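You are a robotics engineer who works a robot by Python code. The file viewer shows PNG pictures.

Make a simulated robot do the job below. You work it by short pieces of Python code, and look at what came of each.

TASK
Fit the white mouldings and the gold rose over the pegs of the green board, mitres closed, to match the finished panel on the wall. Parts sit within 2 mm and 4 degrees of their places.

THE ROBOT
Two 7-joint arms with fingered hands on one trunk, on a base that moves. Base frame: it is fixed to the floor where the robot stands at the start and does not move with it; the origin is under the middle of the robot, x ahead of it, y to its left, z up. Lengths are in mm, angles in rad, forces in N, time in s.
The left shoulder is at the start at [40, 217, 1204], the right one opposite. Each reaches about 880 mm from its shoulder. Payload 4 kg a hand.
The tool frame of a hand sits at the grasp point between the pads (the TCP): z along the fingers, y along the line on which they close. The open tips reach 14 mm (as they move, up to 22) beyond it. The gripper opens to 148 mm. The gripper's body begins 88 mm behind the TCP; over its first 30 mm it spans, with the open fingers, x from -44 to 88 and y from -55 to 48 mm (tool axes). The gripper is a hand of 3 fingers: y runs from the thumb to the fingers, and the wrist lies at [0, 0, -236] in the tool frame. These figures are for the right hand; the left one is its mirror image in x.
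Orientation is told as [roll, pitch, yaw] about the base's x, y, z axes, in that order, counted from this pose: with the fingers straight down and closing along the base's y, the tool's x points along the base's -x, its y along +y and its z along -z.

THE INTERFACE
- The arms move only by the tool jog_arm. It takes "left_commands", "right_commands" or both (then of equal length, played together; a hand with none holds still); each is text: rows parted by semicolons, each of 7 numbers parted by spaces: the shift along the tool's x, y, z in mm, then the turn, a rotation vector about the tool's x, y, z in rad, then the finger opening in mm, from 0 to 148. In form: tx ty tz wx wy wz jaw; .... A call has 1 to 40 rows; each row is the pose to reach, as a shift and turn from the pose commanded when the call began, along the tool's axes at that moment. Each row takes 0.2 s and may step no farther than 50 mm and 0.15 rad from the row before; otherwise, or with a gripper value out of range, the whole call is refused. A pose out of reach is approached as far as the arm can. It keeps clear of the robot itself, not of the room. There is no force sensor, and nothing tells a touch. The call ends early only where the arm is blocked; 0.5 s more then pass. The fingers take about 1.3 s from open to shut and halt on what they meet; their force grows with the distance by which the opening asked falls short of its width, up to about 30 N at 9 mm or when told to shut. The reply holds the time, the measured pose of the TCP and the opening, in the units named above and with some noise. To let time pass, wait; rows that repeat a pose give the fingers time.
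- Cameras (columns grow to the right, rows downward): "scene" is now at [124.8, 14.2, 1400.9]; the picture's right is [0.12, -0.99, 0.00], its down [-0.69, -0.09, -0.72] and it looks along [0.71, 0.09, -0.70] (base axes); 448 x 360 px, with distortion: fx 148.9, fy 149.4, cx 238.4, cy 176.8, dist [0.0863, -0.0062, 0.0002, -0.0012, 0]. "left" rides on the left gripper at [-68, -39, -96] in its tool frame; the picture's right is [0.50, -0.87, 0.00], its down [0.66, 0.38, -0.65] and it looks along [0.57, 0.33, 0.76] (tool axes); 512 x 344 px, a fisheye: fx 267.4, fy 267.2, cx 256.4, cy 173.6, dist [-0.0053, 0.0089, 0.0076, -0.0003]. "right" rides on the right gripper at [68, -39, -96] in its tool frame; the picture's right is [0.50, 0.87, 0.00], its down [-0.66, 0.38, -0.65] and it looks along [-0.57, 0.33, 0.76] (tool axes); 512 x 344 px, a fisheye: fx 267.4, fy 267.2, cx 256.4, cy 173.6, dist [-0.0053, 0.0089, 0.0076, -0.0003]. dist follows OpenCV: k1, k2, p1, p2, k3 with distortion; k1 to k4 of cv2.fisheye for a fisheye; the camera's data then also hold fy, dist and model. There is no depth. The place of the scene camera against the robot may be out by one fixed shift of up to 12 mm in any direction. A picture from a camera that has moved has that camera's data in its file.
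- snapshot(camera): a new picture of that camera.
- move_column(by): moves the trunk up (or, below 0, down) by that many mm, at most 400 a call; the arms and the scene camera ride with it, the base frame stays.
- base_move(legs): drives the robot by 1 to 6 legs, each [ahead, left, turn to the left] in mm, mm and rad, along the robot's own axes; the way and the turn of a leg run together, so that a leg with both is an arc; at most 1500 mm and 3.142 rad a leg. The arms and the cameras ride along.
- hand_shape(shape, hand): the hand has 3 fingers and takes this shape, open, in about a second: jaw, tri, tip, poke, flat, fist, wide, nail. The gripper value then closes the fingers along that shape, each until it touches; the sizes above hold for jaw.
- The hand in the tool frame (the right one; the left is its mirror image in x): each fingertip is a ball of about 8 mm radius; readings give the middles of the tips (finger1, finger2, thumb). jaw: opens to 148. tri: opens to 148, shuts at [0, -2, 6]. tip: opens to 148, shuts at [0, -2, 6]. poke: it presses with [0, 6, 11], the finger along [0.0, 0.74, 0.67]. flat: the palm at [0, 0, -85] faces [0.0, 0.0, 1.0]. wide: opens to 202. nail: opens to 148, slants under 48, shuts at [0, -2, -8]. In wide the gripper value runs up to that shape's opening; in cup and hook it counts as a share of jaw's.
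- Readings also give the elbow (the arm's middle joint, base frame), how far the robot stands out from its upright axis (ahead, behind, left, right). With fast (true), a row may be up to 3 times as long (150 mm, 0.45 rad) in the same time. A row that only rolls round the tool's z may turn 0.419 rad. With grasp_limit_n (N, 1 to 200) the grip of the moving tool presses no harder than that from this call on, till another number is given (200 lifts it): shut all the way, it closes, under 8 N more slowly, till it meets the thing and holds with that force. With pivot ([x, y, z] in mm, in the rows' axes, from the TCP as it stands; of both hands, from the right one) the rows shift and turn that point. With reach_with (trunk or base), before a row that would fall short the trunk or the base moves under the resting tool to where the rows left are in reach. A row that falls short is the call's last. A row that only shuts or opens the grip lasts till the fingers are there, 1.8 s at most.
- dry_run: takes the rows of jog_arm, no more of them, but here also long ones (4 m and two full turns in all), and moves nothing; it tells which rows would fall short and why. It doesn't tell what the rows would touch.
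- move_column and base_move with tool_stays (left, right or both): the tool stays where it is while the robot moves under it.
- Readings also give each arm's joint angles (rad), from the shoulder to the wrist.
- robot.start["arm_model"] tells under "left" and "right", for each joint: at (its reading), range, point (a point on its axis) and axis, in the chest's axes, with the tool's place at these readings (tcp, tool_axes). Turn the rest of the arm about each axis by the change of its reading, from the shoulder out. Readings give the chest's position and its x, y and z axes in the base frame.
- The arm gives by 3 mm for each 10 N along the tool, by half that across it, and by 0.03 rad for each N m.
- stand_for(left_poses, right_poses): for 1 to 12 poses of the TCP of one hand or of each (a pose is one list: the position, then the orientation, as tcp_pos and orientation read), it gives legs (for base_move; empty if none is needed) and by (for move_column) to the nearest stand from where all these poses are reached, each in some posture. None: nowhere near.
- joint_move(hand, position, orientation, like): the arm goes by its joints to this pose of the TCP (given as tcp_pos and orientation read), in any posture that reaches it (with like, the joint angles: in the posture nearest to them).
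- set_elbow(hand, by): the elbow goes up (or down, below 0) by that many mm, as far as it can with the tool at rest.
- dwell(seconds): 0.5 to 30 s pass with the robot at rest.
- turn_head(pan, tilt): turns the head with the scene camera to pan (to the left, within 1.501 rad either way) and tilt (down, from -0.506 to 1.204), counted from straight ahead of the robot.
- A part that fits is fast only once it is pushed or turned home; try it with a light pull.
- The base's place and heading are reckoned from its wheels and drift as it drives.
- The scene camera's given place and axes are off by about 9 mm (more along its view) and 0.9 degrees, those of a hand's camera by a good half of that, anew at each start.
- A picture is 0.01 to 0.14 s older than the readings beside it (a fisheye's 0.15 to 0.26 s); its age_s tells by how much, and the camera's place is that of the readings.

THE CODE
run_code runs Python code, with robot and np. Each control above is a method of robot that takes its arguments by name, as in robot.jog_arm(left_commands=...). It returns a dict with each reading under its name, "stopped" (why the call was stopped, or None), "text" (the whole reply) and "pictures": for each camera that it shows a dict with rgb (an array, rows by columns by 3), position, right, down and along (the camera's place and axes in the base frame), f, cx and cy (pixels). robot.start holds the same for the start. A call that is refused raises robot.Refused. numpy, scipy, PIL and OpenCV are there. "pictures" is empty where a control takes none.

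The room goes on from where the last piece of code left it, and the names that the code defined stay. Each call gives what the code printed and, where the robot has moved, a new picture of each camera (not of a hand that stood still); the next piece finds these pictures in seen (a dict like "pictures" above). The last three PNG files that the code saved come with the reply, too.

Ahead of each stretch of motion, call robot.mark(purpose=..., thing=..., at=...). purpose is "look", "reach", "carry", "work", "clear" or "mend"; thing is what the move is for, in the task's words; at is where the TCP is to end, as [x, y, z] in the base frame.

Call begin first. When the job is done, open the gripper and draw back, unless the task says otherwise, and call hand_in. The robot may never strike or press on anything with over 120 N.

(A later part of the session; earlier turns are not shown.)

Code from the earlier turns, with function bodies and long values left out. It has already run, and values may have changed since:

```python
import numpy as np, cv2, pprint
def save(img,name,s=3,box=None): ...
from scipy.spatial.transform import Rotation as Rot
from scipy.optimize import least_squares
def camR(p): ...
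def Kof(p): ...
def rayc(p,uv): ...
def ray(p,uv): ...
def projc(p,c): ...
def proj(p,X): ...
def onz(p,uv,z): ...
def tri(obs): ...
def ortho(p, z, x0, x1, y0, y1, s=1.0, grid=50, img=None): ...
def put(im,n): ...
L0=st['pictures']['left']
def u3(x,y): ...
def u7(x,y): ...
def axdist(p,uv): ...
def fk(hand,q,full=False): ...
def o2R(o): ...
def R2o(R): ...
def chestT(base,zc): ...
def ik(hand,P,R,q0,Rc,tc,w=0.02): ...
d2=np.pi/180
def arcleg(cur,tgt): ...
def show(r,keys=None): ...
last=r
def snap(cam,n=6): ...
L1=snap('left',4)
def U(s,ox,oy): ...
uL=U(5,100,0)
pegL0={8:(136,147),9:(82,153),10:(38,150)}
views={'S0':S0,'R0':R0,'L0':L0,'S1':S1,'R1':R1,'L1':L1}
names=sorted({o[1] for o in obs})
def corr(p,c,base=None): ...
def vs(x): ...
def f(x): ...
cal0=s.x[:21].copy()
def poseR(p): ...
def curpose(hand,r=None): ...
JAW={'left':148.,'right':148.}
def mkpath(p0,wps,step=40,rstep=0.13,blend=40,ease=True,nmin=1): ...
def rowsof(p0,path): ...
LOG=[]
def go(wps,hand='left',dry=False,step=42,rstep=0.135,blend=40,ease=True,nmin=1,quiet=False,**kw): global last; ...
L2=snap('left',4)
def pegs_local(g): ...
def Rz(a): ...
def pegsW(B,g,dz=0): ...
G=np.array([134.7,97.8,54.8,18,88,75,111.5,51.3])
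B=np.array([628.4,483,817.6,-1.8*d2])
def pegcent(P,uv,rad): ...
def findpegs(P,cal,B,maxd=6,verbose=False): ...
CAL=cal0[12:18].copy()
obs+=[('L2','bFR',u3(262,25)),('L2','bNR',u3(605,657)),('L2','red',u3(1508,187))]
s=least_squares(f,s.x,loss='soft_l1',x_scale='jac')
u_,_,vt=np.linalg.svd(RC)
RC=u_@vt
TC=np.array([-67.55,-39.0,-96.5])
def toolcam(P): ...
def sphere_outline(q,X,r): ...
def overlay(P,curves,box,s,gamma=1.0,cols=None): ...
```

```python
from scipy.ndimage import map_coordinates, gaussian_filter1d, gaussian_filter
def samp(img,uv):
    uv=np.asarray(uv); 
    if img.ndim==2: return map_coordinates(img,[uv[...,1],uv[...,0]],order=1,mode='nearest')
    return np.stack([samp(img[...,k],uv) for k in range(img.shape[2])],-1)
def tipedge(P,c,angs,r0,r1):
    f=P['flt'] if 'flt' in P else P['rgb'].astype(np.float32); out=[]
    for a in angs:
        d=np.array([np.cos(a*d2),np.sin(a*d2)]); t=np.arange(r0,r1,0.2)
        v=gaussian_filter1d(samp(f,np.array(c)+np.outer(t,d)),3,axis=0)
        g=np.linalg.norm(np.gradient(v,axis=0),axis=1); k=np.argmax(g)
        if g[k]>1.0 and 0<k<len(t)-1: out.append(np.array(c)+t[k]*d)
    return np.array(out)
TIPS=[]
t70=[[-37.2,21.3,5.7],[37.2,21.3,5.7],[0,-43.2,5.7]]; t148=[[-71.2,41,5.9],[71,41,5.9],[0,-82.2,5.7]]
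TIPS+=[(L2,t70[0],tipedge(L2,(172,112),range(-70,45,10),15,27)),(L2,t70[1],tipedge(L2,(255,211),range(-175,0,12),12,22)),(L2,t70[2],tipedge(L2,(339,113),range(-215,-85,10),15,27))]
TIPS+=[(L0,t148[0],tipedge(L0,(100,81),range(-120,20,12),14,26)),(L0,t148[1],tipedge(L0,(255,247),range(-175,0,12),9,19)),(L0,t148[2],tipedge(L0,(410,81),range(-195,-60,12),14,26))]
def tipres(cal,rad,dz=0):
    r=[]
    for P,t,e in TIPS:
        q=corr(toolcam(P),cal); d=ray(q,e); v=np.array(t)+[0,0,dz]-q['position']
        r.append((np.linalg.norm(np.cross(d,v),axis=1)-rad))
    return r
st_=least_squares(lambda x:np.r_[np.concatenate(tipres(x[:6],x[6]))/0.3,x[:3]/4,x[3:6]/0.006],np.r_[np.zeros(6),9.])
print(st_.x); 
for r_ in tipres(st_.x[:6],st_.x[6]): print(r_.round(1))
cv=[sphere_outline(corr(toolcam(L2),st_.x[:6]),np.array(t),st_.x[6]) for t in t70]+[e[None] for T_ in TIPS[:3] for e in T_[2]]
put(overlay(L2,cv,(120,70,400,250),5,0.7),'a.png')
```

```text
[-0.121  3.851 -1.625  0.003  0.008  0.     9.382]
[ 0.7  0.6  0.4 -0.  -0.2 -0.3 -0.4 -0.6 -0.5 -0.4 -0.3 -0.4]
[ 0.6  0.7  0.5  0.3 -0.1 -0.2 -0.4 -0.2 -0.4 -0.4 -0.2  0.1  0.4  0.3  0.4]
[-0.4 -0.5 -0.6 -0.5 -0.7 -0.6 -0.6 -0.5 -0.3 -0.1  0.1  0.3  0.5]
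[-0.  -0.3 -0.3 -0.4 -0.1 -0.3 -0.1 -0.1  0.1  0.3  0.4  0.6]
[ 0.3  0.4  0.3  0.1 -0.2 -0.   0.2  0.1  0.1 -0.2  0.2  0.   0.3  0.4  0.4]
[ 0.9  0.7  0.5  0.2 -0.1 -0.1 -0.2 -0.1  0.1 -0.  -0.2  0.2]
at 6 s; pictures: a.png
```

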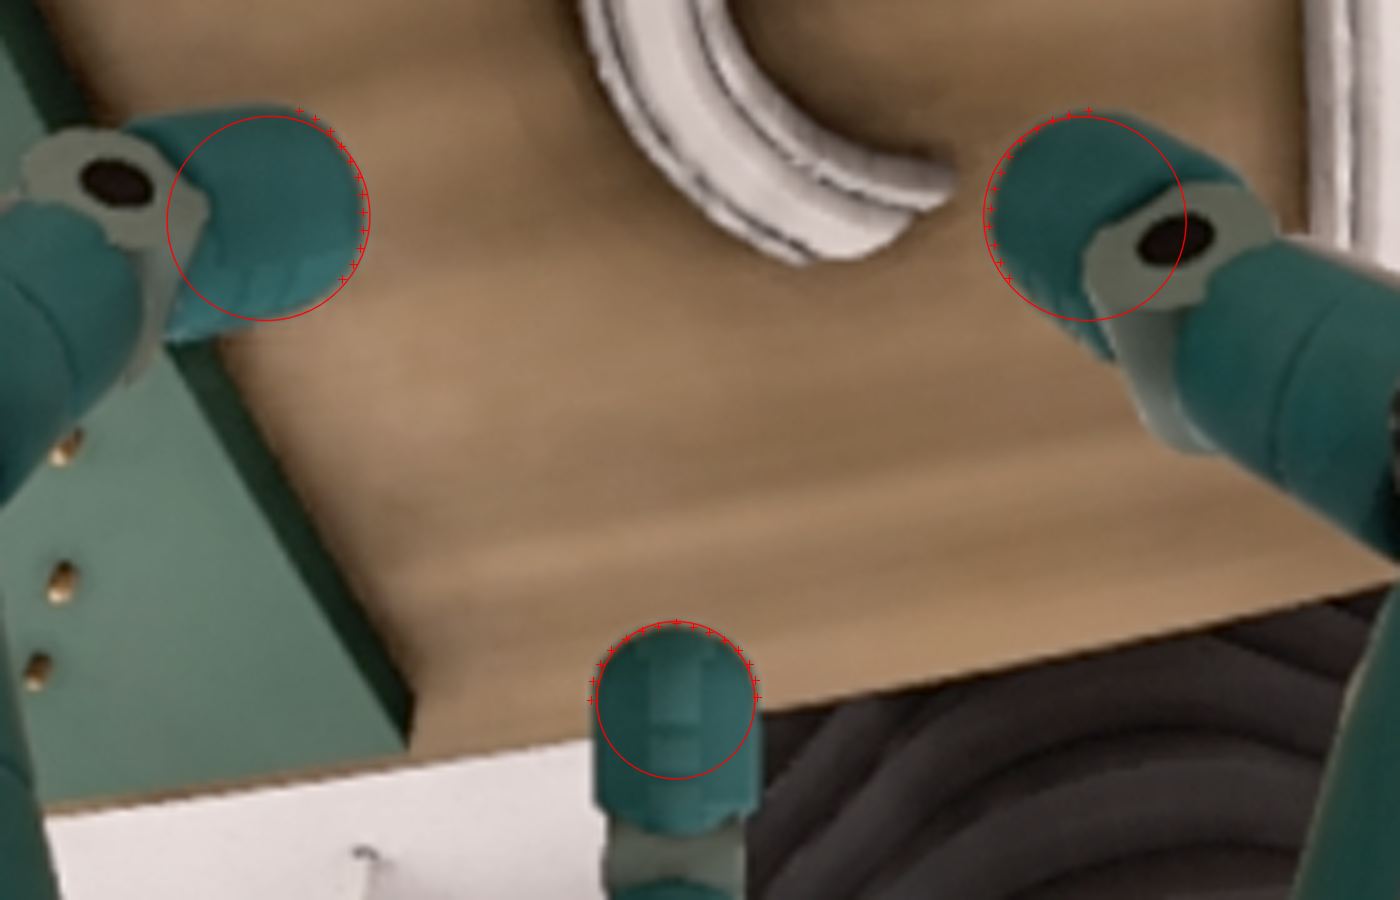

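```python
PV=[]  # (picture, epoch)
L0['pegs']={i:pegcent(L0,u3(*u),6.5*267/420+1)[0] for i,u in pegL0.items()}
PV=[(L1,0),(L2,0)]
BE={0:np.array([624.4,469.9,-1.8*d2])}; ZP=822.
def BA(verbose=True,sp=0.35,sr=0.0015,tipw=1.2):
    global CAL,G,ZP,TIPR
    eps=sorted({e for _,e in PV})
    x0=np.r_[CAL,9.4,G,ZP,np.concatenate([BE[e] for e in eps]),np.zeros(6*len(PV))]
    def f(x):
        cal=x[:6]; g=x[7:15]; r=[]
        for k,(P,e) in enumerate(PV):
            be=x[16+3*eps.index(e):][:3]; dv=x[16+3*len(eps)+6*k:][:6]
            q=corr(P,cal+dv); ids=list(P['pegs'])
            X=pegsW(np.array([be[0],be[1],x[15],be[2]]),g)[ids]
            r.append(((proj(q,X)-np.array([P['pegs'][i] for i in ids]))/0.3).ravel())
            r.append(np.r_[dv[:3]/sp,dv[3:]/sr])
        r.append(np.concatenate(tipres(cal,x[6]))/tipw); r.append(np.r_[cal[:3]/4,cal[3:]/0.008])
        return np.concatenate(r)
    s=least_squares(f,x0,loss='soft_l1',x_scale='jac'); x=s.x
    CAL=x[:6].copy(); G=x[7:15].copy(); ZP=x[15]; TIPR=x[6]
    for i,e in enumerate(eps): BE[e]=x[16+3*i:][:3].copy()
    sd=np.sqrt(np.diag(np.linalg.inv(s.jac.T@s.jac)))
    if verbose:
        print('cal',CAL[:3],CAL[3:]*1000,'sd',sd[:3],sd[3:6]*1000,'r',x[6]); print('G',G,'ZP',ZP,sd[15]); print(BE,'rms',np.sqrt(np.mean(s.fun**2)))
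        dv=x[16+3*len(eps):].reshape(-1,6); print((dv*[1,1,1,1000,1000,1000]).round(1))
    return s
s2=BA()
def Bof(e): return np.array([BE[e][0],BE[e][1],ZP,BE[e][2]])
a,b=corr(L1,CAL),corr(L2,CAL)
print(tri([(a,uL(245,560)),(b,u3(262,25))]),tri([(a,uL(1028,803)),(b,u3(605,657))]))
```

```text
cal [ 0.375  3.113 -1.581] [-1.456  5.281 -1.187] sd [0.647 0.571 0.682] [2.437 4.184 2.845] r 9.468266541553515
G [131.068  95.579  53.412  17.56   85.822  73.367 108.901  49.908] ZP 823.126114464328 2.8195005312443016
{0: array([623.367, 471.192,  -0.032])} rms 0.5057726912055042
[[ 0.3  0.1  0.2 -0.6  3.9  0. ]
 [ 0.  -0.3 -0.3  0.5 -0.7 -0. ]]
(array([729.913, 268.535, 880.4  ]), [array([-0.5,  0. ]), array([0.8, 0.8])]) (array([497.842, 313.347, 820.236]), [array([-0.1,  0.1]), array([0.1, 0.1])])
at 6 s; pictures: none, as the robot has not moved
```

```python
SH=dict(w=10.7,h1=10.5,hb=1.6,wg=7.2,hg=11.,H=17.,gap=0.2)
def dims():
    a,b=G[:2]; r=0.5*(np.hypot(a-G[4],b-G[5])+np.hypot(a-G[6],b-G[7])); return a,b,r
def profile(sh):
    w,h1,wg,hg,H,hb=sh['w'],sh['h1'],sh['wg'],sh['hg'],sh['H'],sh['hb']
    t=np.linspace(0,np.pi,7)[:-1]; c=(w+wg)/2; e=(w-wg)/2
    side=[(w,0),(w,h1/2)]+[(c+e*np.cos(a),h1+hb*np.sin(a)) for a in t]
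    t=np.linspace(0,np.pi/2,8)
    mid=[(wg*np.cos(a),hg+(H-hg)*np.sin(a)) for a in t]
    half=np.array(side+mid); return np.r_[half,half[-2::-1]*[-1,1]]
IG=8  # groove index
def surf(kind,sh,n=25):
    # part frame: origin under the middle of the centre line; +Y = inner side of the frame (convex side of an arc)
    pr=profile(sh); a,b,r=dims(); s=np.linspace(-1,1,n); l=pr[:,0][:,None]; z=np.repeat(pr[:,1][:,None],n,1)
    if kind=='arc':
        R_=r+l; th=np.arcsin((r/np.sqrt(2)-sh['gap'])/R_)*s
        return np.stack([R_*np.sin(th),R_*np.cos(th)-r,z],-1)
    h={'long':a-r,'short':b-r}[kind]-sh['gap']*1.41
    return np.stack([(h-l)*s,np.repeat(l,n,1),z],-1)
def modelpts(kind,sh,n=None):
    n=n or {'arc':41,'short':41,'long':71}[kind]
    S=surf(kind,sh,n); ends=[]
    for e in(0,-1):
        c=np.r_[S[:,e],S[:1,e]]
        ends.append(np.concatenate([c[:-1],(c[:-1]+c[1:])/2]+[(c[-2]*(1-t)+c[-1]*t)[None] for t in np.linspace(.1,.9,9)]))
    return S,np.concatenate([S.reshape(-1,3)]+ends)
def T6(x):  # x y z yaw tx ty -> R,t (world z up)
    return Rot.from_rotvec([x[4],x[5],0]).as_matrix()@Rz(x[3]),np.array(x[:3])
def raster(uvS,ss=6):
    lo=np.floor(uvS.reshape(-1,2).min(0))-6; hi=np.ceil(uvS.reshape(-1,2).max(0))+6
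    M=np.zeros(((hi-lo)[::-1]*ss).astype(int),np.uint8); Q=np.round((uvS-lo)*ss*16).astype(np.int32)
    m,n=Q.shape[:2]
    for i in range(m):
        k=(i+1)%m
        for j in range(n-1): cv2.fillConvexPoly(M,np.array([Q[i,j],Q[i,j+1],Q[k,j+1],Q[k,j]]),1,8,4)
    for e in(0,-1): cv2.fillPoly(M,[np.ascontiguousarray(Q[:,e])],1,8,4)
    sd=(cv2.distanceTransform(1-M,cv2.DIST_L2,5)-cv2.distanceTransform(M,cv2.DIST_L2,5))/ss
    return gaussian_filter(sd,1.5),lo,ss
def isteal(c): return (c[...,2]-c[...,0]>0.22*(c[...,1]+12))&(c[...,2]>0.84*c[...,1])
def measure(q,kind,sh,x,rng=3.,mask=None,mind=35):
    f=q['flt'] if 'flt' in q else q['rgb'].astype(np.float32); Hh,Ww=f.shape[:2]
    lum=f[...,2]*0.6+f[...,1]*0.1+f[...,0]*0.3
    S,pts=modelpts(kind,sh); R,t=T6(x); uv=proj(q,pts@R.T+t); m,n=S.shape[:2]
    uvS=uv[:m*n].reshape(m,n,2); sd,lo,ss=raster(uvS)
    d=samp(sd,(uv-lo)*ss); gy,gx=np.gradient(sd); out=[]
    cand=np.where(d>-0.3)[0]; cand=cand[np.argsort(-d[cand])]; used=[]
    ts=np.arange(-rng-2,rng+2.01,0.2)
    def ok(u): return 4<u[0]<Ww-5 and 4<u[1]<Hh-5 and (mask is None or not mask[int(round(u[1])),int(round(u[0]))])
    for i in cand:
        if not ok(uv[i]) or (used and np.min(np.linalg.norm(np.array(used)-uv[i],axis=1))<1.8): continue
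        used.append(uv[i]); w=((uv[i]-lo)*ss)[None]; nn=np.array([samp(gx,w)[0],samp(gy,w)[0]]); nn/=np.linalg.norm(nn)+1e-9
        line=uv[i]+np.outer(ts,nn); v=gaussian_filter1d(samp(lum,line),2); g=-np.gradient(v)/0.2
        g2=g*np.exp(-0.5*(ts/(rng*1.2))**2); g2[np.abs(ts)>rng]=0; k=np.argmax(g2)
        while 0<k<len(ts)-1 and max(g[k-1],g[k+1])>g[k]: k=k-1 if g[k-1]>g[k+1] else k+1
        if abs(ts[k])>rng: continue
        ci,co=samp(f,np.array([line[k]-1.3*nn,line[k]+2.2*nn]))
        dl=samp(lum,np.array([line[k]-1.3*nn]))[0]-samp(lum,np.array([line[k]+1.8*nn]))[0]
        if dl<mind or isteal(co) or isteal(ci) or ci[2]<0.68*ci[0] or ci[1]>ci[0]: continue
        if co[2]>0.75*co[0] and co[0]>co[1] and co[0]>70: continue
        out.append((i,line[k],nn,min(1,dl/80),0))
    camL=R.T@(q['position']-t)
    for ig,sg in((IG,1),(m-1-IG,-1)):
        for j in range(2,n-2):
            i=ig*n+j
            if not ok(uv[i]) or d[i]>-1.5: continue
            lat=S[0,j]-S[-1,j]; tg=S[ig,j+1]-S[ig,j-1]; lat=np.cross([0,0,1],tg); lat/=np.linalg.norm(lat)
            v=camL-S[ig,j]; ang=np.arctan2(sg*(v@lat),v[2])
            if ang<-0.33: continue
            tt=uv[i+1]-uv[i-1]; nn=np.array([-tt[1],tt[0]])/np.linalg.norm(tt)
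            line=uv[i]+np.outer(ts,nn); v=gaussian_filter1d(samp(lum,line),1.5)
            o=9; sc=np.zeros(len(ts)); sc[o:-o]=np.minimum(v[:-2*o],v[2*o:])-v[o:-o]
            k=np.argmax(sc*np.exp(-0.5*(ts/(rng*1.2))**2))
            if sc[k]<14: continue
            while 0<k<len(ts)-1 and min(v[k-1],v[k+1])<v[k]: k=k-1 if v[k-1]<v[k+1] else k+1
            cs=samp(f,np.array([line[k]-2*nn,line[k]+2*nn]))
            if abs(ts[k])>rng or isteal(cs).any() or (cs[:,2]<0.68*cs[:,0]).any(): continue
            out.append((i,line[k],nn,min(1,sc[k]/40),1))
    return out
def resid(q,pts,x,ms):
    if not ms: return np.zeros(0)
    R,t=T6(x); uv=proj(q,pts[[m[0] for m in ms]]@R.T+t)
    return np.sum((uv-np.array([m[1] for m in ms]))*np.array([m[2] for m in ms]),1)*np.array([m[3] for m in ms])
def fitpart(qs,kind,x0,sig=(50,50,.3,1,1e-4,1e-4),rngs=(8,5,3,2,2),mask=None,xp=None,verbose=True):
    x=np.array(x0,float); xp=np.array(x0 if xp is None else xp,float); pts=modelpts(kind,SH)[1]
    for rg in rngs:
        MS=[measure(q,kind,SH,x,rg,mask) for q in qs]
        s=least_squares(lambda y:np.r_[np.concatenate([resid(q,pts,y,ms) for q,ms in zip(qs,MS)])/(0.25*rg),(y-xp)/np.array(sig)],x,loss='cauchy',x_scale=[1,1,1,.02,.02,.02]); x=s.x
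    r=np.concatenate([resid(q,pts,x,ms) for q,ms in zip(qs,MS)])
    if verbose: print(kind,'fit',x[:3].round(2),(x[3:]/d2).round(2),'n',[len(m) for m in MS],'med',np.median(np.abs(r)).round(2),'p90',np.percentile(np.abs(r),90).round(2))
    return x,MS
def drawpart(q,kind,x,ms=(),size=1000,gamma=0.8,extra=(),pad=12):
    S,_=modelpts(kind,SH); R,t=T6(x); m,n=S.shape[:2]; uv=proj(q,S.reshape(-1,3)@R.T+t).reshape(m,n,2)
    allp=np.concatenate([uv.reshape(-1,2)]+[np.asarray(e) for e in extra]); Hh,Ww=q['rgb'].shape[:2]
    lo=np.maximum(allp.min(0)-pad,0).astype(int); hi=np.minimum(allp.max(0)+pad,[Ww,Hh]).astype(int)
    cv=[uv[0],uv[-1],uv[2],uv[-3],uv[IG],uv[m-1-IG],np.r_[uv[:,0],uv[:1,0]],np.r_[uv[:,-1],uv[:1,-1]]]
    cols=[(255,0,0)]*2+[(255,160,0)]*2+[(0,120,255)]*2+[(255,0,0)]*2
    for mm in ms: cv.append(mm[1][None]); cols.append((0,255,0) if mm[4]==0 else (255,0,255))
    for e in extra: cv.append(e); cols.append((255,255,0))
    return overlay(q,cv,(lo[0],lo[1],hi[0],hi[1]),max(1,int(size/max(hi-lo))),gamma,cols)
ZT=ZP-19.5
a,b=corr(L1,CAL),corr(L2,CAL)
xa,MS=fitpart([a,b],'arc',[633,207,ZT,13*d2,0,0],sig=(50,50,3,1,1e-4,1e-4))
put(drawpart(a,'arc',xa,MS[0]),'a.png'); put(drawpart(b,'arc',xa,MS[1]),'b.png')
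```

```text
arc fit [627.64 208.39 801.55] [ 8.34 -0.    0.  ] n [96, 137] med 0.46 p90 1.28
at 6 s; pictures: a.png, b.png
```

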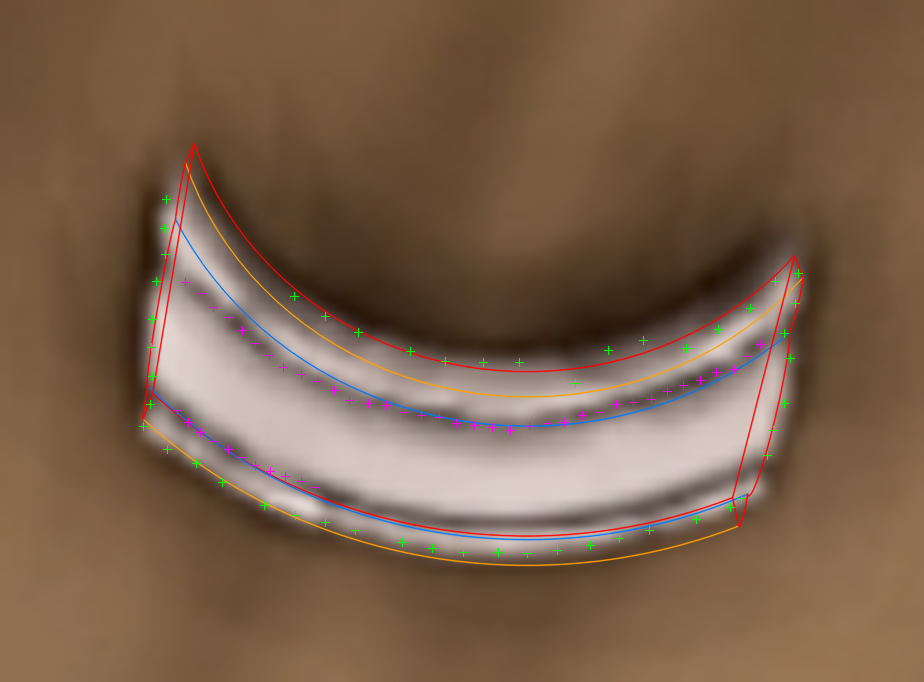

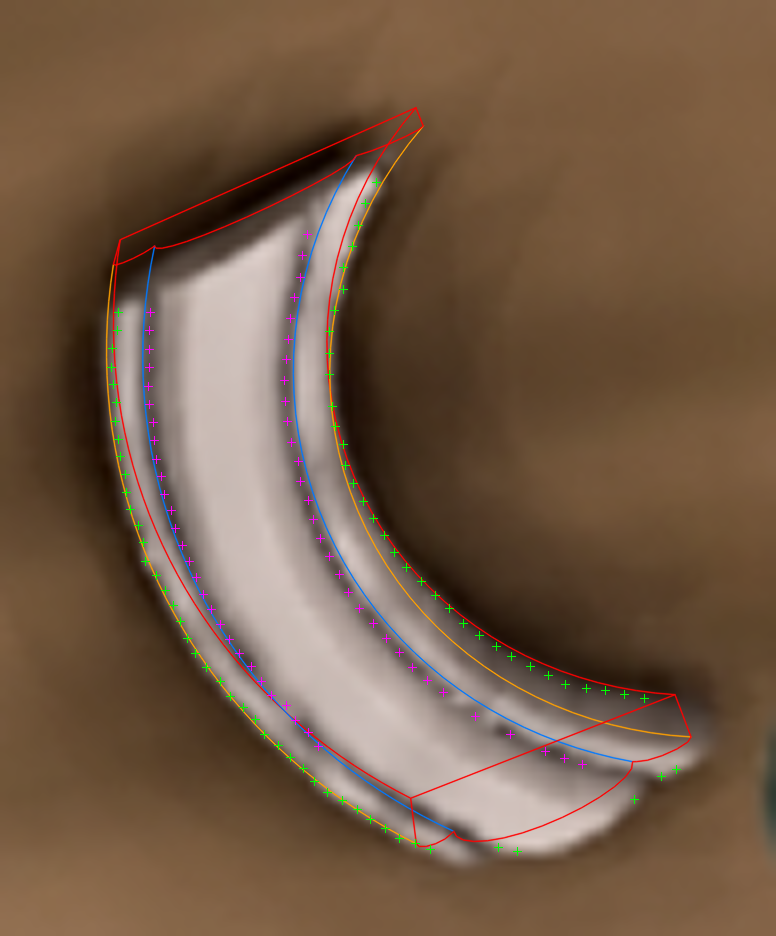

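```python
def measure(q,kind,sh,x,rng=3.,mask=None,mind=30):
    f=q['flt'] if 'flt' in q else q['rgb'].astype(np.float32); Hh,Ww=f.shape[:2]
    lum=f[...,2]*0.6+f[...,1]*0.1+f[...,0]*0.3
    S,pts=modelpts(kind,sh); R,t=T6(x); uv=proj(q,pts@R.T+t); m,n=S.shape[:2]
    uvS=uv[:m*n].reshape(m,n,2); sd,lo,ss=raster(uvS)
    d=samp(sd,(uv-lo)*ss); gy,gx=np.gradient(sd); out=[]
    cand=np.where((d>-0.3)&(pts[:,2]>7))[0]; cand=cand[np.argsort(-d[cand])]; used=[]
    ts=np.arange(-rng-2,rng+2.01,0.2)
    def ok(u): return 4<u[0]<Ww-5 and 4<u[1]<Hh-5 and (mask is None or not mask[int(round(u[1])),int(round(u[0]))])
    def edge(i,nn):
        line=uv[i]+np.outer(ts,nn); v=gaussian_filter1d(samp(lum,line),2); g=-np.gradient(v)/0.2
        g2=g*np.exp(-0.5*(ts/(rng*1.2))**2); g2[np.abs(ts)>rng]=0; k=np.argmax(g2)
        while 0<k<len(ts)-1 and max(g[k-1],g[k+1])>g[k]: k=k-1 if g[k-1]>g[k+1] else k+1
        if abs(ts[k])>rng: return None
        ci,co=samp(f,np.array([line[k]-1.3*nn,line[k]+2.2*nn]))
        l2=samp(lum,np.array([line[k]-1.3*nn,line[k]+1.8*nn]))
        if isteal(co) or isteal(ci) or ci[2]<0.68*ci[0] or ci[1]>ci[0]: return None
        return line[k],l2[0]-l2[1],co
    for i in cand:
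        if not ok(uv[i]) or (used and np.min(np.linalg.norm(np.array(used)-uv[i],axis=1))<1.8): continue
        used.append(uv[i]); w=((uv[i]-lo)*ss)[None]; nn=np.array([samp(gx,w)[0],samp(gy,w)[0]]); nn/=np.linalg.norm(nn)+1e-9
        e=edge(i,nn)
        if e is None or e[1]<mind: continue
        if e[2][2]>0.75*e[2][0] and e[2][0]>e[2][1] and e[2][0]>70: continue
        isend=i>=m*n or i%n in(0,n-1)
        out.append((i,e[0],nn,min(1,e[1]/80),2 if isend else 0))
    camL=R.T@(q['position']-t); pr=profile(sh)
    for j,jn in((0,1),(n-1,n-2)):
        for k in range(4,m-4):
            i=k*n+j
            if not ok(uv[i]) or d[i]>-1.0 or k in(IG,m-1-IG,IG-1,m-IG): continue
            tg=S[k,jn]-S[k,j]; pt=S[k+1,j]-S[k-1,j]; ns=np.cross(tg,pt); ns*=np.sign(ns[2])/np.linalg.norm(ns)
            v=camL-S[k,j]; v/=np.linalg.norm(v)
            if ns@v<0.45 or ns[2]<0.55: continue
            if abs(pr[k,0])>sh['wg'] and d[i]<-1 and np.sign(pr[k,0])*(v[1])<-0.25: continue
            tt=uvS[k+1,j]-uvS[k-1,j]; nn=np.array([-tt[1],tt[0]])/np.linalg.norm(tt)
            if nn@(uvS[k,jn]-uvS[k,j])>0: nn=-nn
            e=edge(i,nn)
            if e is None or e[1]<15: continue
            out.append((i,e[0],nn,min(1,e[1]/50),2))
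    for ig,sg in((IG,1),(m-1-IG,-1)):
        for j in range(2,n-2):
            i=ig*n+j
            if not ok(uv[i]) or d[i]>-1.5: continue
            tg=S[ig,j+1]-S[ig,j-1]; lat=np.cross([0,0,1],tg); lat/=np.linalg.norm(lat)
            v=camL-S[ig,j]; ang=np.arctan2(sg*(v@lat),v[2])
            if ang<-0.3: continue
            tt=uv[i+1]-uv[i-1]; nn=np.array([-tt[1],tt[0]])/np.linalg.norm(tt)
            line=uv[i]+np.outer(ts,nn); v=gaussian_filter1d(samp(lum,line),1.5)
            o=9; sc=np.zeros(len(ts)); sc[o:-o]=np.minimum(v[:-2*o],v[2*o:])-v[o:-o]
            k=np.argmax(sc*np.exp(-0.5*(ts/(rng*1.2))**2))
            if sc[k]<14: continue
            while 0<k<len(ts)-1 and min(v[k-1],v[k+1])<v[k]: k=k-1 if v[k-1]<v[k+1] else k+1
            cs=samp(f,np.array([line[k]-2*nn,line[k]+2*nn]))
            if abs(ts[k])>rng or isteal(cs).any() or (cs[:,2]<0.68*cs[:,0]).any(): continue
            out.append((i,line[k],nn,0.7*min(1,sc[k]/40),1))
    return out
def fitshape(items,keys=('w','h1','wg','hg','H','gap'),sigz=2.,its=(4,3,2,2)):
    # items: [(views,kind,x)]
    xs=[np.array(it[2],float) for it in items]; s0=np.array([SH[k] for k in keys]); nk=len(keys)
    for rg in its:
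        MS=[[measure(q,it[1],SH,x,rg) for q in it[0]] for it,x in zip(items,xs)]
        def f(y):
            sh=dict(SH); sh.update(zip(keys,y[:nk])); r=[(y[:nk]-s0)/2]
            for k,it in enumerate(items):
                x=np.r_[y[nk+4*k:][:4],xs[k][4:]]; pts=modelpts(it[1],sh)[1]
                r+=[resid(q,pts,x,ms)/(0.25*rg) for q,ms in zip(it[0],MS[k])]+[[(x[2]-it[2][2])/sigz]]
            return np.concatenate(r)
        s=least_squares(f,np.r_[[SH[k] for k in keys],np.concatenate([x[:4] for x in xs])],loss='cauchy',x_scale='jac')
        SH.update(zip(keys,s.x[:nk])); xs=[np.r_[s.x[nk+4*k:][:4],xs[k][4:]] for k in range(len(items))]
    print({k:round(float(v),2) for k,v in SH.items()},[np.r_[x[:3],x[3]/d2].round(2) for x in xs],'med',np.median(np.abs(s.fun))*0.25*rg)
    return xs,MS
xa,MS=fitpart([a,b],'arc',[626,208,ZT,12*d2,0,0],sig=(50,50,2,1,1e-4,1e-4),rngs=(5,3,3))
xs,MS=fitshape([([a,b],'arc',np.r_[xa[:2],ZT,xa[3:]])]); xa=xs[0]
put(drawpart(a,'arc',xa,MS[0][0]),'a.png'); put(drawpart(b,'arc',xa,MS[0][1]),'b.png')
```

```text
arc fit [624.64 207.14 803.93] [13.23 -0.   -0.  ] n [70, 138] med 0.42 p90 1.25
{'w': 10.22, 'h1': 10.27, 'hb': 1.6, 'wg': 6.47, 'hg': 11.62, 'H': 17.74, 'gap': 0.94} [array([625.99, 207.28, 806.01,  11.7 ])] med 0.219726073183766
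at 6 s; pictures: a.png, b.png
```

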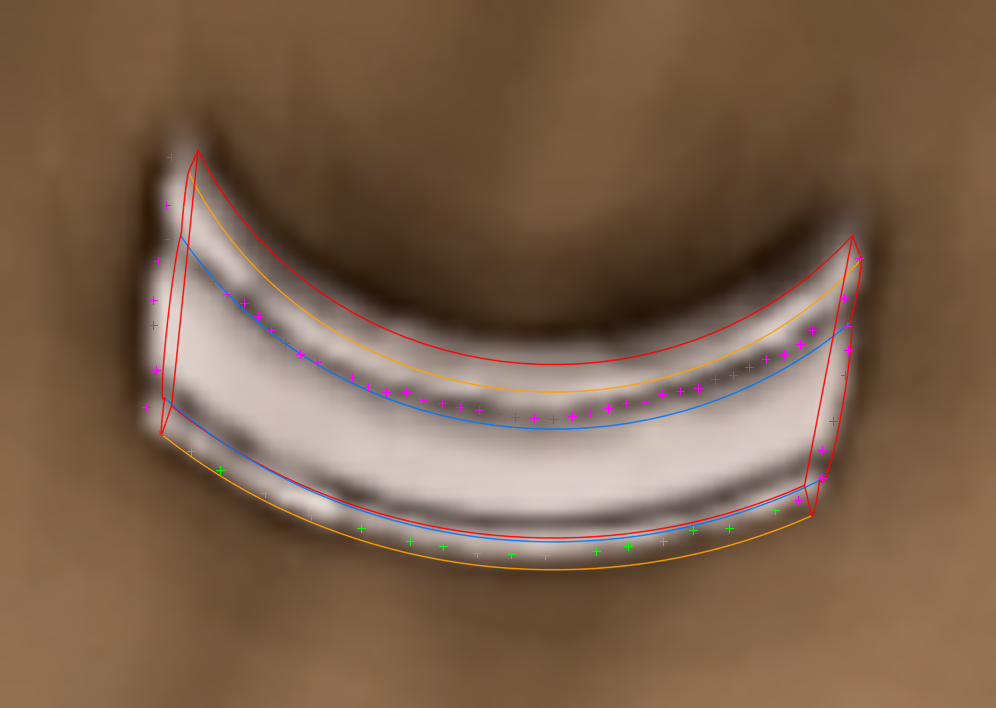

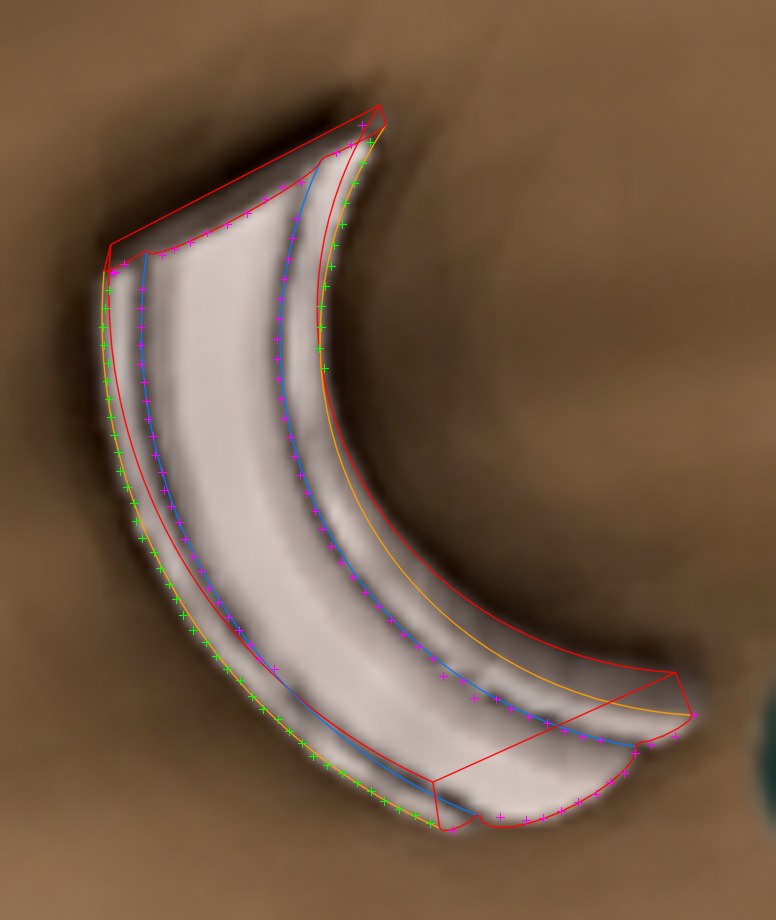

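```python
def graspxy(x,off): return np.array(x[:2])+off*np.array([-np.sin(x[3]),np.cos(x[3])])
g=graspxy(xa,4.4)
r=go([[g[0],g[1],843,xa[3],0,0,54]],step=30)
def look(n=4,cam='left'):
    P=snap(cam,n); P['rd']=LOG[-1]; PICS.append(P); return P
PICS=[L1,L2]
L3=look(); L3['pegs']=findpegs(L3,CAL,Bof(0),verbose=True)
c=corr(L3,CAL)
x3,MS=fitpart([c],'arc',xa,sig=(50,50,2,1,1e-4,1e-4),rngs=(8,5,3,2))
put(drawpart(c,'arc',x3,MS[0]),'a.png'); save(L3['rgb'],'b.png',3)
```

```text
rows 4 stopped None pose [624.4   209.5   846.      0.212  -0.002   0.002] err [-0.7   -2.093  3.     0.008 -0.002  0.002] w 53.7 
 tips [[-30.3, 17.2, 5.1], [29.5, 18.3, 5.6], [0.0, -35.0, 5.7]] q [0.831, 1.203, -1.173, 2.344, -2.55, 1.852, -0.143] elbow [657.7, 487.2, 1108.0] chest [182.7, 174.7, 1203.8]
2 [ 3.1 -4.4] 63 0.0
3 [6.  0.2] 164 0.6
8 [ 1.  -3.3] 59 0.04
9 [ 1.3 -3.2] 53 0.0
arc fit [626.55 207.18 799.79] [11.79 -0.   -0.  ] n [132] med 0.18 p90 0.65
at 7 s; pictures: scene, left, a.png, b.png
```

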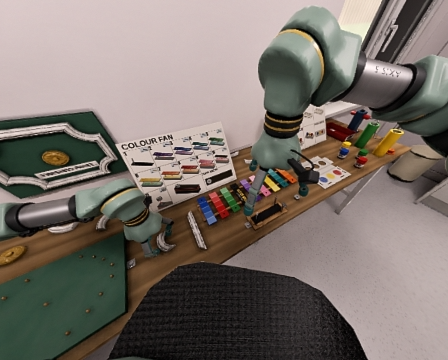

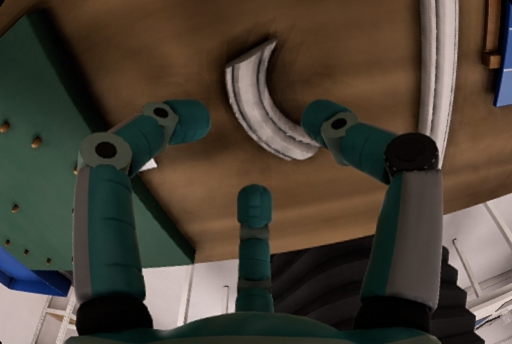

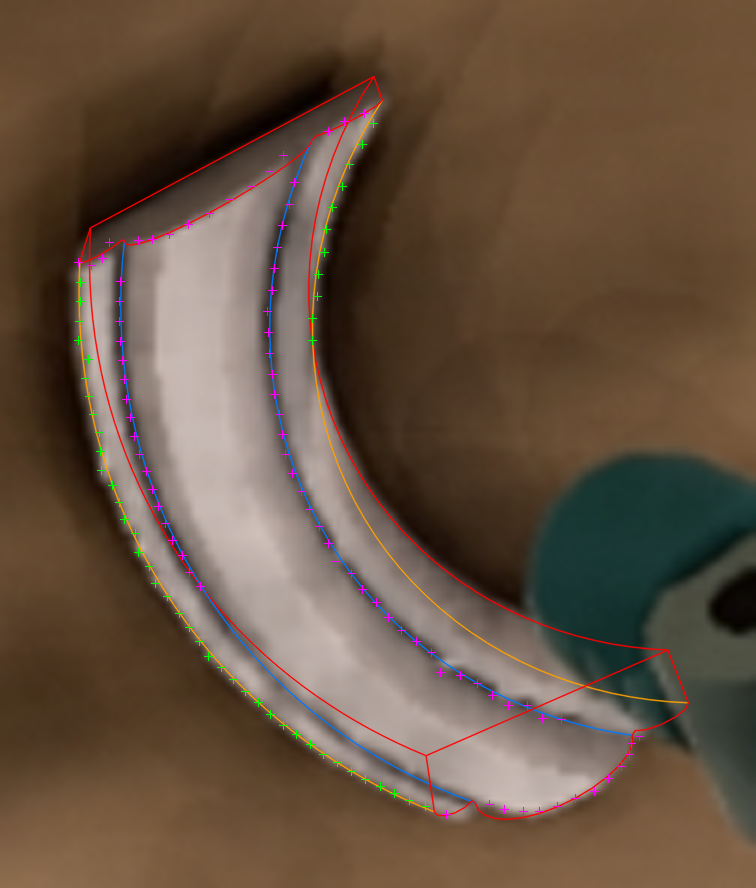

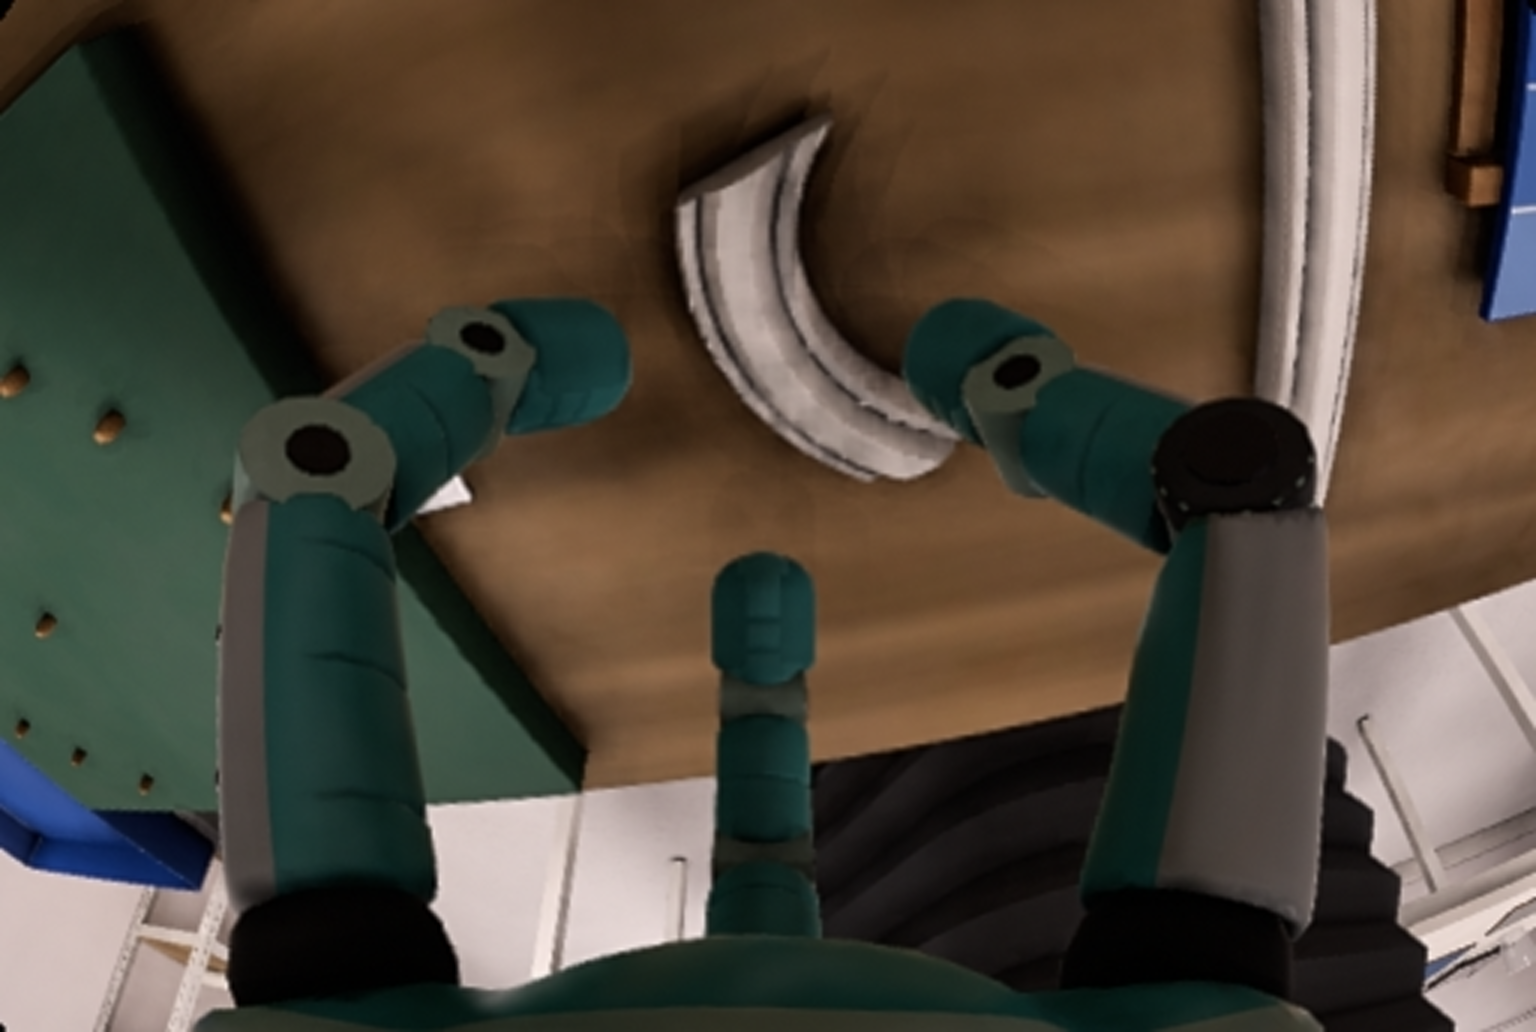

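```python
def tcp_from_cam(P):
    Rt=camR(P)@RC.T; return P['position']-Rt@TC,Rt
def posevec(pos,Rt,hand='left'):
    return curpose(hand,{hand+'_tcp_pos':pos,hand+'_orientation':R2o(Rt)})
P=snap('left',4)
for Q in (r['pictures']['left'] if r['pictures'] else L3,L3,seen['left'],P):
    print(Q['position'],Q['age_s'],posevec(*tcp_from_cam(Q)),findpegs(Q,CAL,Bof(0)))
print(r['time_s'],[l['time_s'] for l in LOG])
for Q in (L2,L1): print(posevec(*tcp_from_cam(Q)))
```

```text
[699.4 186.  941.6] 0.205 [624.882 209.639 845.23    0.213  -0.002   0.002] {2: array([ 35.672, 142.352]), 8: array([ 47.921, 261.641]), 9: array([ 25.395, 252.598])}
[699.4 186.  941.6] 0.205 [624.882 209.639 845.23    0.213  -0.002   0.002] {2: array([ 35.672, 142.352]), 8: array([ 47.921, 261.641]), 9: array([ 25.395, 252.598])}
[699.4 186.  941.6] 0.205 [624.882 209.639 845.23    0.213  -0.002   0.002] {2: array([ 35.636, 142.358]), 8: array([ 47.942, 261.673]), 9: array([ 25.427, 252.603])}
[699.4 186.  941.6] 0.205 [624.882 209.639 845.23    0.213  -0.002   0.002] {2: array([ 35.636, 142.382]), 8: array([ 47.944, 261.632]), 9: array([ 25.378, 252.609])}
7.1 [5.8, 7.1]
[632.981 207.485 914.747   0.223  -0.002   0.001]
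[ 632.919  172.193 1046.631   -0.704    0.       0.003]
at 7 s; pictures: none, as the robot has not moved
```

```python
import time
time.sleep(1.0); P=snap('left',2); print(P['position'],P['age_s'],findpegs(P,CAL,Bof(0)))
def settle(t=0.5):
    global last
    last=robot.dwell(seconds=t); LOG.append({k:v for k,v in last.items() if k not in('pictures','text')})
settle(); print(last['time_s'],curpose('left'))
L3=look(); print(L3['position'],L3['age_s'],posevec(*tcp_from_cam(L3))); L3['pegs']=findpegs(L3,CAL,Bof(0),verbose=True); print(L3['pegs'])
```

```text
[699.4 186.  941.6] 0.205 {2: array([ 35.642, 142.369]), 8: array([ 47.891, 261.619]), 9: array([ 25.408, 252.549])}
7.6 [624.3   209.5   846.      0.212  -0.002   0.002]
[699.3 185.9 941.6] 0.216 [624.782 209.527 845.23    0.213  -0.002   0.002]
2 [ 1.9 -3.6] 65 0.0
3 [4.7 1.1] 162 0.6
8 [ 0.6 -2.8] 59 0.02
9 [ 0.6 -2.6] 58 0.0
{2: array([ 34.323, 143.069]), 8: array([ 47.388, 262.098]), 9: array([ 24.604, 253.18 ])}
at 8 s; pictures: scene
```

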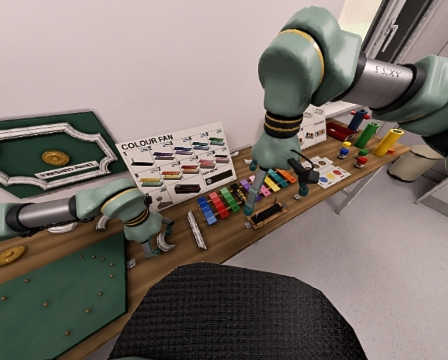

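```python
L1['sp'],L1['sr']=1.0,0.003; L2['sp'],L2['sr']=1.5,0.003
L3['pegs']=findpegs(L3,CAL,Bof(0),maxd=8)
for i,u in {16:(45,625),10:(22,727),1:(12,382)}.items():
    rr=pegcent(L3,u3(*u),{16:7.5,10:5.5,1:4}[i]); print(i,rr)
    if rr is not None and i!=1: L3['pegs'][i]=rr[0]
def BA(verbose=True,sp=0.4,sr=0.0015,tipw=1.2,parts=()):
    global CAL,G,ZP,TIPR
    eps=sorted({e for _,e in PV}); nb=16+3*len(eps); npv=nb+6*len(PV)
    x0=np.r_[CAL,9.4,G,ZP,np.concatenate([BE[e] for e in eps]),np.concatenate([P.get('dv',np.zeros(6)) for P,_ in PV]),np.ravel([p[1][:4] for p in parts])]
    ptsK={k:modelpts(k,SH)[1] for k in('arc','long','short')}
    def f(x):
        cal=x[:6]; g=x[7:15]; r=[]
        for k,(P,e) in enumerate(PV):
            be=x[16+3*eps.index(e):][:3]; dv=x[nb+6*k:][:6]
            q=corr(P,cal+dv); ids=list(P['pegs'])
            if ids:
                X=pegsW(np.array([be[0],be[1],x[15],be[2]]),g)[ids]
                r.append(((proj(q,X)-np.array([P['pegs'][i] for i in ids]))/0.3).ravel())
            r.append(np.r_[dv[:3]/P.get('sp',sp),dv[3:]/P.get('sr',sr)])
            for j,(kind,_,lst) in enumerate(parts):
                for Q,ms in lst:
                    if Q is P: r.append(resid(q,ptsK[kind],np.r_[x[npv+4*j:][:4],0,0],ms)/1.2)
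        r.append(np.concatenate(tipres(cal,x[6]))/tipw); r.append(np.r_[cal[:3]/4,cal[3:]/0.008])
        return np.concatenate(r)
    s=least_squares(f,x0,loss='soft_l1',x_scale='jac'); x=s.x
    CAL=x[:6].copy(); G=x[7:15].copy(); ZP=x[15]; TIPR=x[6]
    for i,e in enumerate(eps): BE[e]=x[16+3*i:][:3].copy()
    dv=x[nb:npv].reshape(-1,6)
    for (P,_),d in zip(PV,dv): P['dv']=d
    sd=np.sqrt(np.diag(np.linalg.inv(s.jac.T@s.jac)))
    if verbose:
        print('cal',CAL[:3],CAL[3:]*1000,'sd',sd[:3],sd[3:6]*1000,'r',x[6]); print('G',G,'ZP',ZP,sd[15]); print(BE,'rms',np.sqrt(np.mean(s.fun**2)))
        print((dv*[1,1,1,1000,1000,1000]).round(1)); print(x[npv:],sd[npv:])
    return x[npv:].reshape(-1,4)
PV=[(L1,0),(L2,0),(L3,0)]
BA()
for it in range(2):
    lst=[]
    for P in (L1,L2,L3):
        x_,MS=fitpart([corr(P,CAL+P['dv'])],'arc',xa,sig=(50,50,5,1,1e-4,1e-4),rngs=(6,3,2)); lst.append((P,MS[0]))
    xo=BA(parts=[('arc',xa,lst)]); xa=np.r_[xo[0],0,0]
    xs,MS=fitshape([([corr(P,CAL+P['dv']) for P in (L1,L2,L3)],'arc',xa)],its=(2,2)); xa=xs[0]
```

```text
16 (array([ 13.814, 209.257]), np.float32(49.33057), np.float64(0.0))
10 None
1 None
cal [ 0.577  3.168 -1.541] [-1.182  3.467 -1.732] sd [0.586 0.571 0.688] [2.499 3.771 2.752] r 9.458324788232616
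G [133.5    97.506  54.451  17.861  87.593  74.835 111.157  50.956] ZP 817.3599481877142 2.3749971227639746
{0: array([622.854, 477.55 ,  -0.033])} rms 0.42367210993521476
[[ 1.7  0.1  0.2 -0.2  2.3  0.1]
 [-0.4 -2.1  0.1  0.7  0.4  0.5]
 [-0.  -0.  -0.1 -0.2 -0.4 -0.2]]
[] []
arc fit [624.94 205.82 805.03] [12.61 -0.   -0.  ] n [71] med 0.14 p90 0.34
arc fit [626.31 207.66 801.55] [11.66 -0.   -0.  ] n [141] med 0.14 p90 0.42
arc fit [625.57 208.1  799.07] [12.01  0.   -0.  ] n [132] med 0.17 p90 0.85
cal [ 0.487  3.097 -1.483] [-1.69   4.051 -1.377] sd [0.552 0.555 0.689] [2.364 3.533 2.669] r 9.460826922835144
G [132.365  96.698  54.044  17.732  86.889  74.208 110.255  50.514] ZP 818.3801825443932 1.6523700042013585
{0: array([623.385, 475.168,  -0.032])} rms 0.37510912776226063
[[ 0.9 -0.2  1.5  0.9  2.8 -0.5]
 [-0.3 -2.4  0.8  0.9 -0.3 -0.1]
 [ 0.   0.1 -0.3 -0.6 -0.2  0.1]]
[625.598 207.981 799.484   0.205] [0.644 0.52  1.007 0.006]
{'w': 10.6, 'h1': 10.02, 'hb': 1.6, 'wg': 6.49, 'hg': 12.44, 'H': 16.65, 'gap': 0.29} [array([624.94, 207.79, 799.08,  12.76])] med 0.14695699955138225
arc fit [625.21 207.03 801.18] [12.9 -0.  -0. ] n [73] med 0.13 p90 0.36
arc fit [625.18 207.8  799.38] [12.47 -0.    0.  ] n [142] med 0.13 p90 0.44
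arc fit [624.73 207.84 798.88] [12.85  0.   -0.  ] n [131] med 0.14 p90 0.45
cal [ 0.589  3.164 -1.519] [-1.23   3.398 -1.745] sd [0.54  0.551 0.687] [2.323 3.458 2.65 ] r 9.457800987033071
G [133.025  97.131  54.282  17.803  87.307  74.543 110.795  50.744] ZP 817.856474257689 1.5996843270789813
{0: array([623.118, 476.539,  -0.032])} rms 0.3277619342546647
[[ 1.3 -0.1  0.7  0.1  2.8 -0.2]
 [-0.4 -2.3  0.5  0.9 -0.1 -0. ]
 [-0.   0.  -0.2 -0.3 -0.3  0. ]]
[624.89  207.888 798.754   0.22 ] [0.632 0.521 1.004 0.007]
{'w': 10.65, 'h1': 9.99, 'hb': 1.6, 'wg': 6.53, 'hg': 12.53, 'H': 16.32, 'gap': 0.26} [array([624.58, 207.86, 798.5 ,  12.88])] med 0.14855015645843211
at 8 s; pictures: none, as the robot has not moved
```

```python
def mkpath(p0,wps,step=40,rstep=0.13,blend=40,ease=True,nmin=1):
    W=[np.array(p0,float)]+[np.array(w,float) for w in wps]   # x y z yaw tx ty jaw
    def dist(a,b):
        d=b-a; return max(np.linalg.norm(d[:3]),np.linalg.norm(d[3:6])*step/rstep,1e-6)
    pts=[W[0]]
    for i in range(1,len(W)-1):
        a,b,c=W[i-1],W[i],W[i+1]
        bl=blend[i-1] if hasattr(blend,'__len__') else blend
        e=b+(a-b)*min(0.5,bl/dist(a,b)); g=b+(c-b)*min(0.5,bl/dist(b,c))
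        for t in np.linspace(0,1,12): pts.append((1-t)**2*e+2*t*(1-t)*b+t*t*g)
    pts.append(W[-1]); pts=np.array(pts)
    s=np.r_[0,np.cumsum([dist(a,b) for a,b in zip(pts[:-1],pts[1:])])]
    n=max(nmin,1)
    head=[0.45,0.85] if ease is True else list(ease[0]) if ease else []
    tail=[0.65,0.3,0.08] if ease is True else list(ease[1]) if ease else []
    while True:
        w=np.ones(n)
        for i,v in enumerate(head[:n]): w[i]=v
        for i,v in enumerate(tail[::-1][:n]): w[-1-i]=min(w[-1-i],v)
        ds=w/w.sum()*s[-1]
        if (ds/w).max()<=step*1.001 or (n>=3 and n<6 and ds.max()<step*0.75): break
        n+=1
    ss=np.cumsum(ds)
    return np.array([[np.interp(v,s,pts[:,k]) for k in range(7)] for v in ss])
ZT=798.7
g=graspxy(xa,4.3)
r=go([[g[0],g[1],815,xa[3],0,0,50]],step=20)
L4=look(); print(posevec(*tcp_from_cam(L4)))
x4,MS=fitpart([corr(L4,CAL)],'arc',xa,sig=(50,50,2,1,1e-4,1e-4),rngs=(5,3,2))
put(drawpart(corr(L4,CAL),'arc',x4,MS[0],pad=40),'a.png')
```

```text
rows 4 stopped None pose [626.2   212.2   816.1     0.223   0.005  -0.004] err [ 2.579  0.148  1.1   -0.002  0.005 -0.004] w 48.5 
 tips [[-27.6, 16.9, 5.9], [28.1, 15.4, 5.6], [0.2, -33.8, 6.2]] q [0.766, 1.183, -1.199, 2.299, -2.601, 1.787, -0.119] elbow [654.2, 485.7, 1094.4] chest [182.7, 174.7, 1203.8]
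[625.683 212.312 817.379   0.223   0.007   0.   ]
arc fit [624.57 208.2  799.97] [13.35 -0.    0.  ] n [123] med 0.15 p90 0.64
at 9 s; pictures: scene, left, a.png
```

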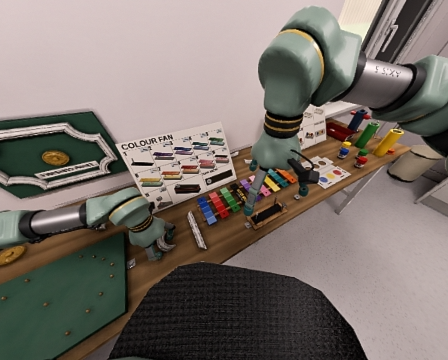

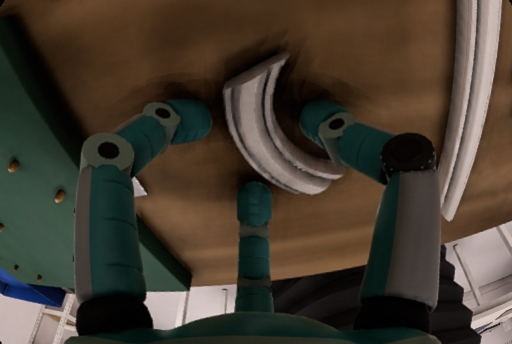

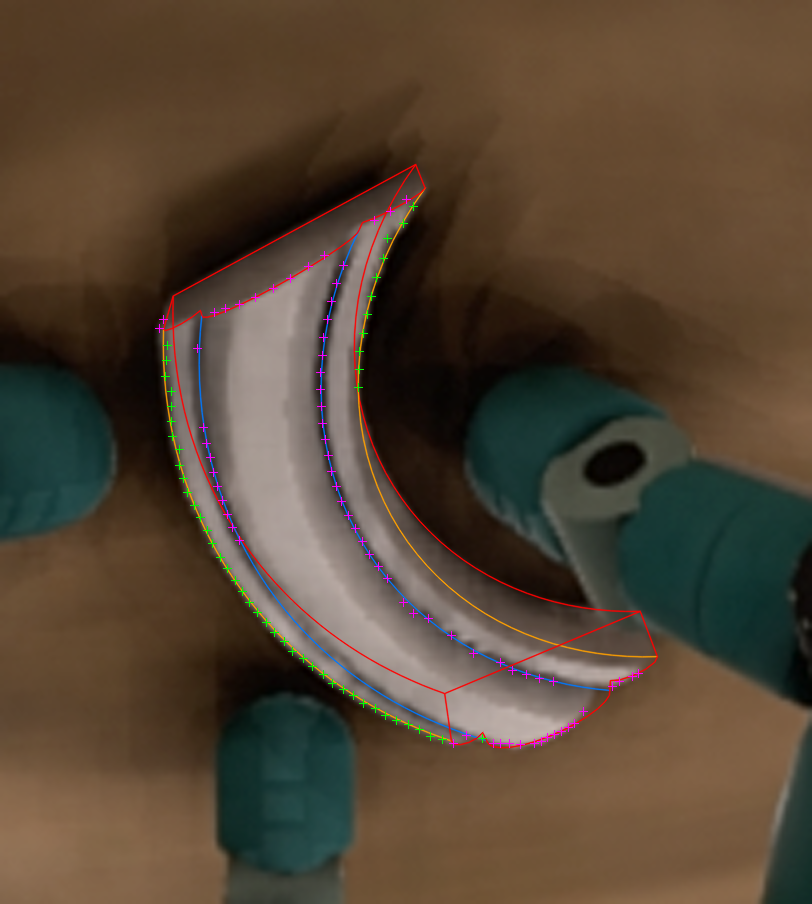

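```python
def rows(txt,jaw,hand='left',**kw):
    global last
    r=robot.jog_arm(**{hand+'_commands':txt},**kw); last=r; JAW[hand]=jaw
    LOG.append({k:v for k,v in r.items() if k not in('pictures','text')})
    print('stopped',r['stopped'],'pose',curpose(hand).round(3),'w',r[hand+'_width'],'tips',r[hand+'_fingertips'],'t',r['time_s']); return r
def toolvec(dw): return poseR(curpose('left')).T@np.array(dw,float)
t=toolvec([-1.8,0,-2.2])
r=rows('%.2f %.2f %.2f 0 0 0 44; %.2f %.2f %.2f 0 0 0 0'%(*t,*t),0,grasp_limit_n=20)
L5=look(); print(posevec(*tcp_from_cam(L5)))
x5,MS=fitpart([corr(L5,CAL)],'arc',x4,sig=(50,50,2,1,.05,.05),rngs=(8,5,3,2))
put(drawpart(corr(L5,CAL),'arc',x5,MS[0],pad=40),'a.png')
```

```text
stopped None pose [624.2   213.8   815.6     0.222   0.007  -0.002] w 32.8 tips [[-6.9, 9.4, 0.6], [6.2, 8.5, 0.1], [-0.3, -22.5, 4.3]] t 10.0
[622.411 211.76  815.      0.222   0.006  -0.002]
arc fit [624.55 205.23 800.33] [11.69 -3.81 -2.02] n [91] med 0.13 p90 0.58
at 10 s; pictures: scene, left, a.png
```

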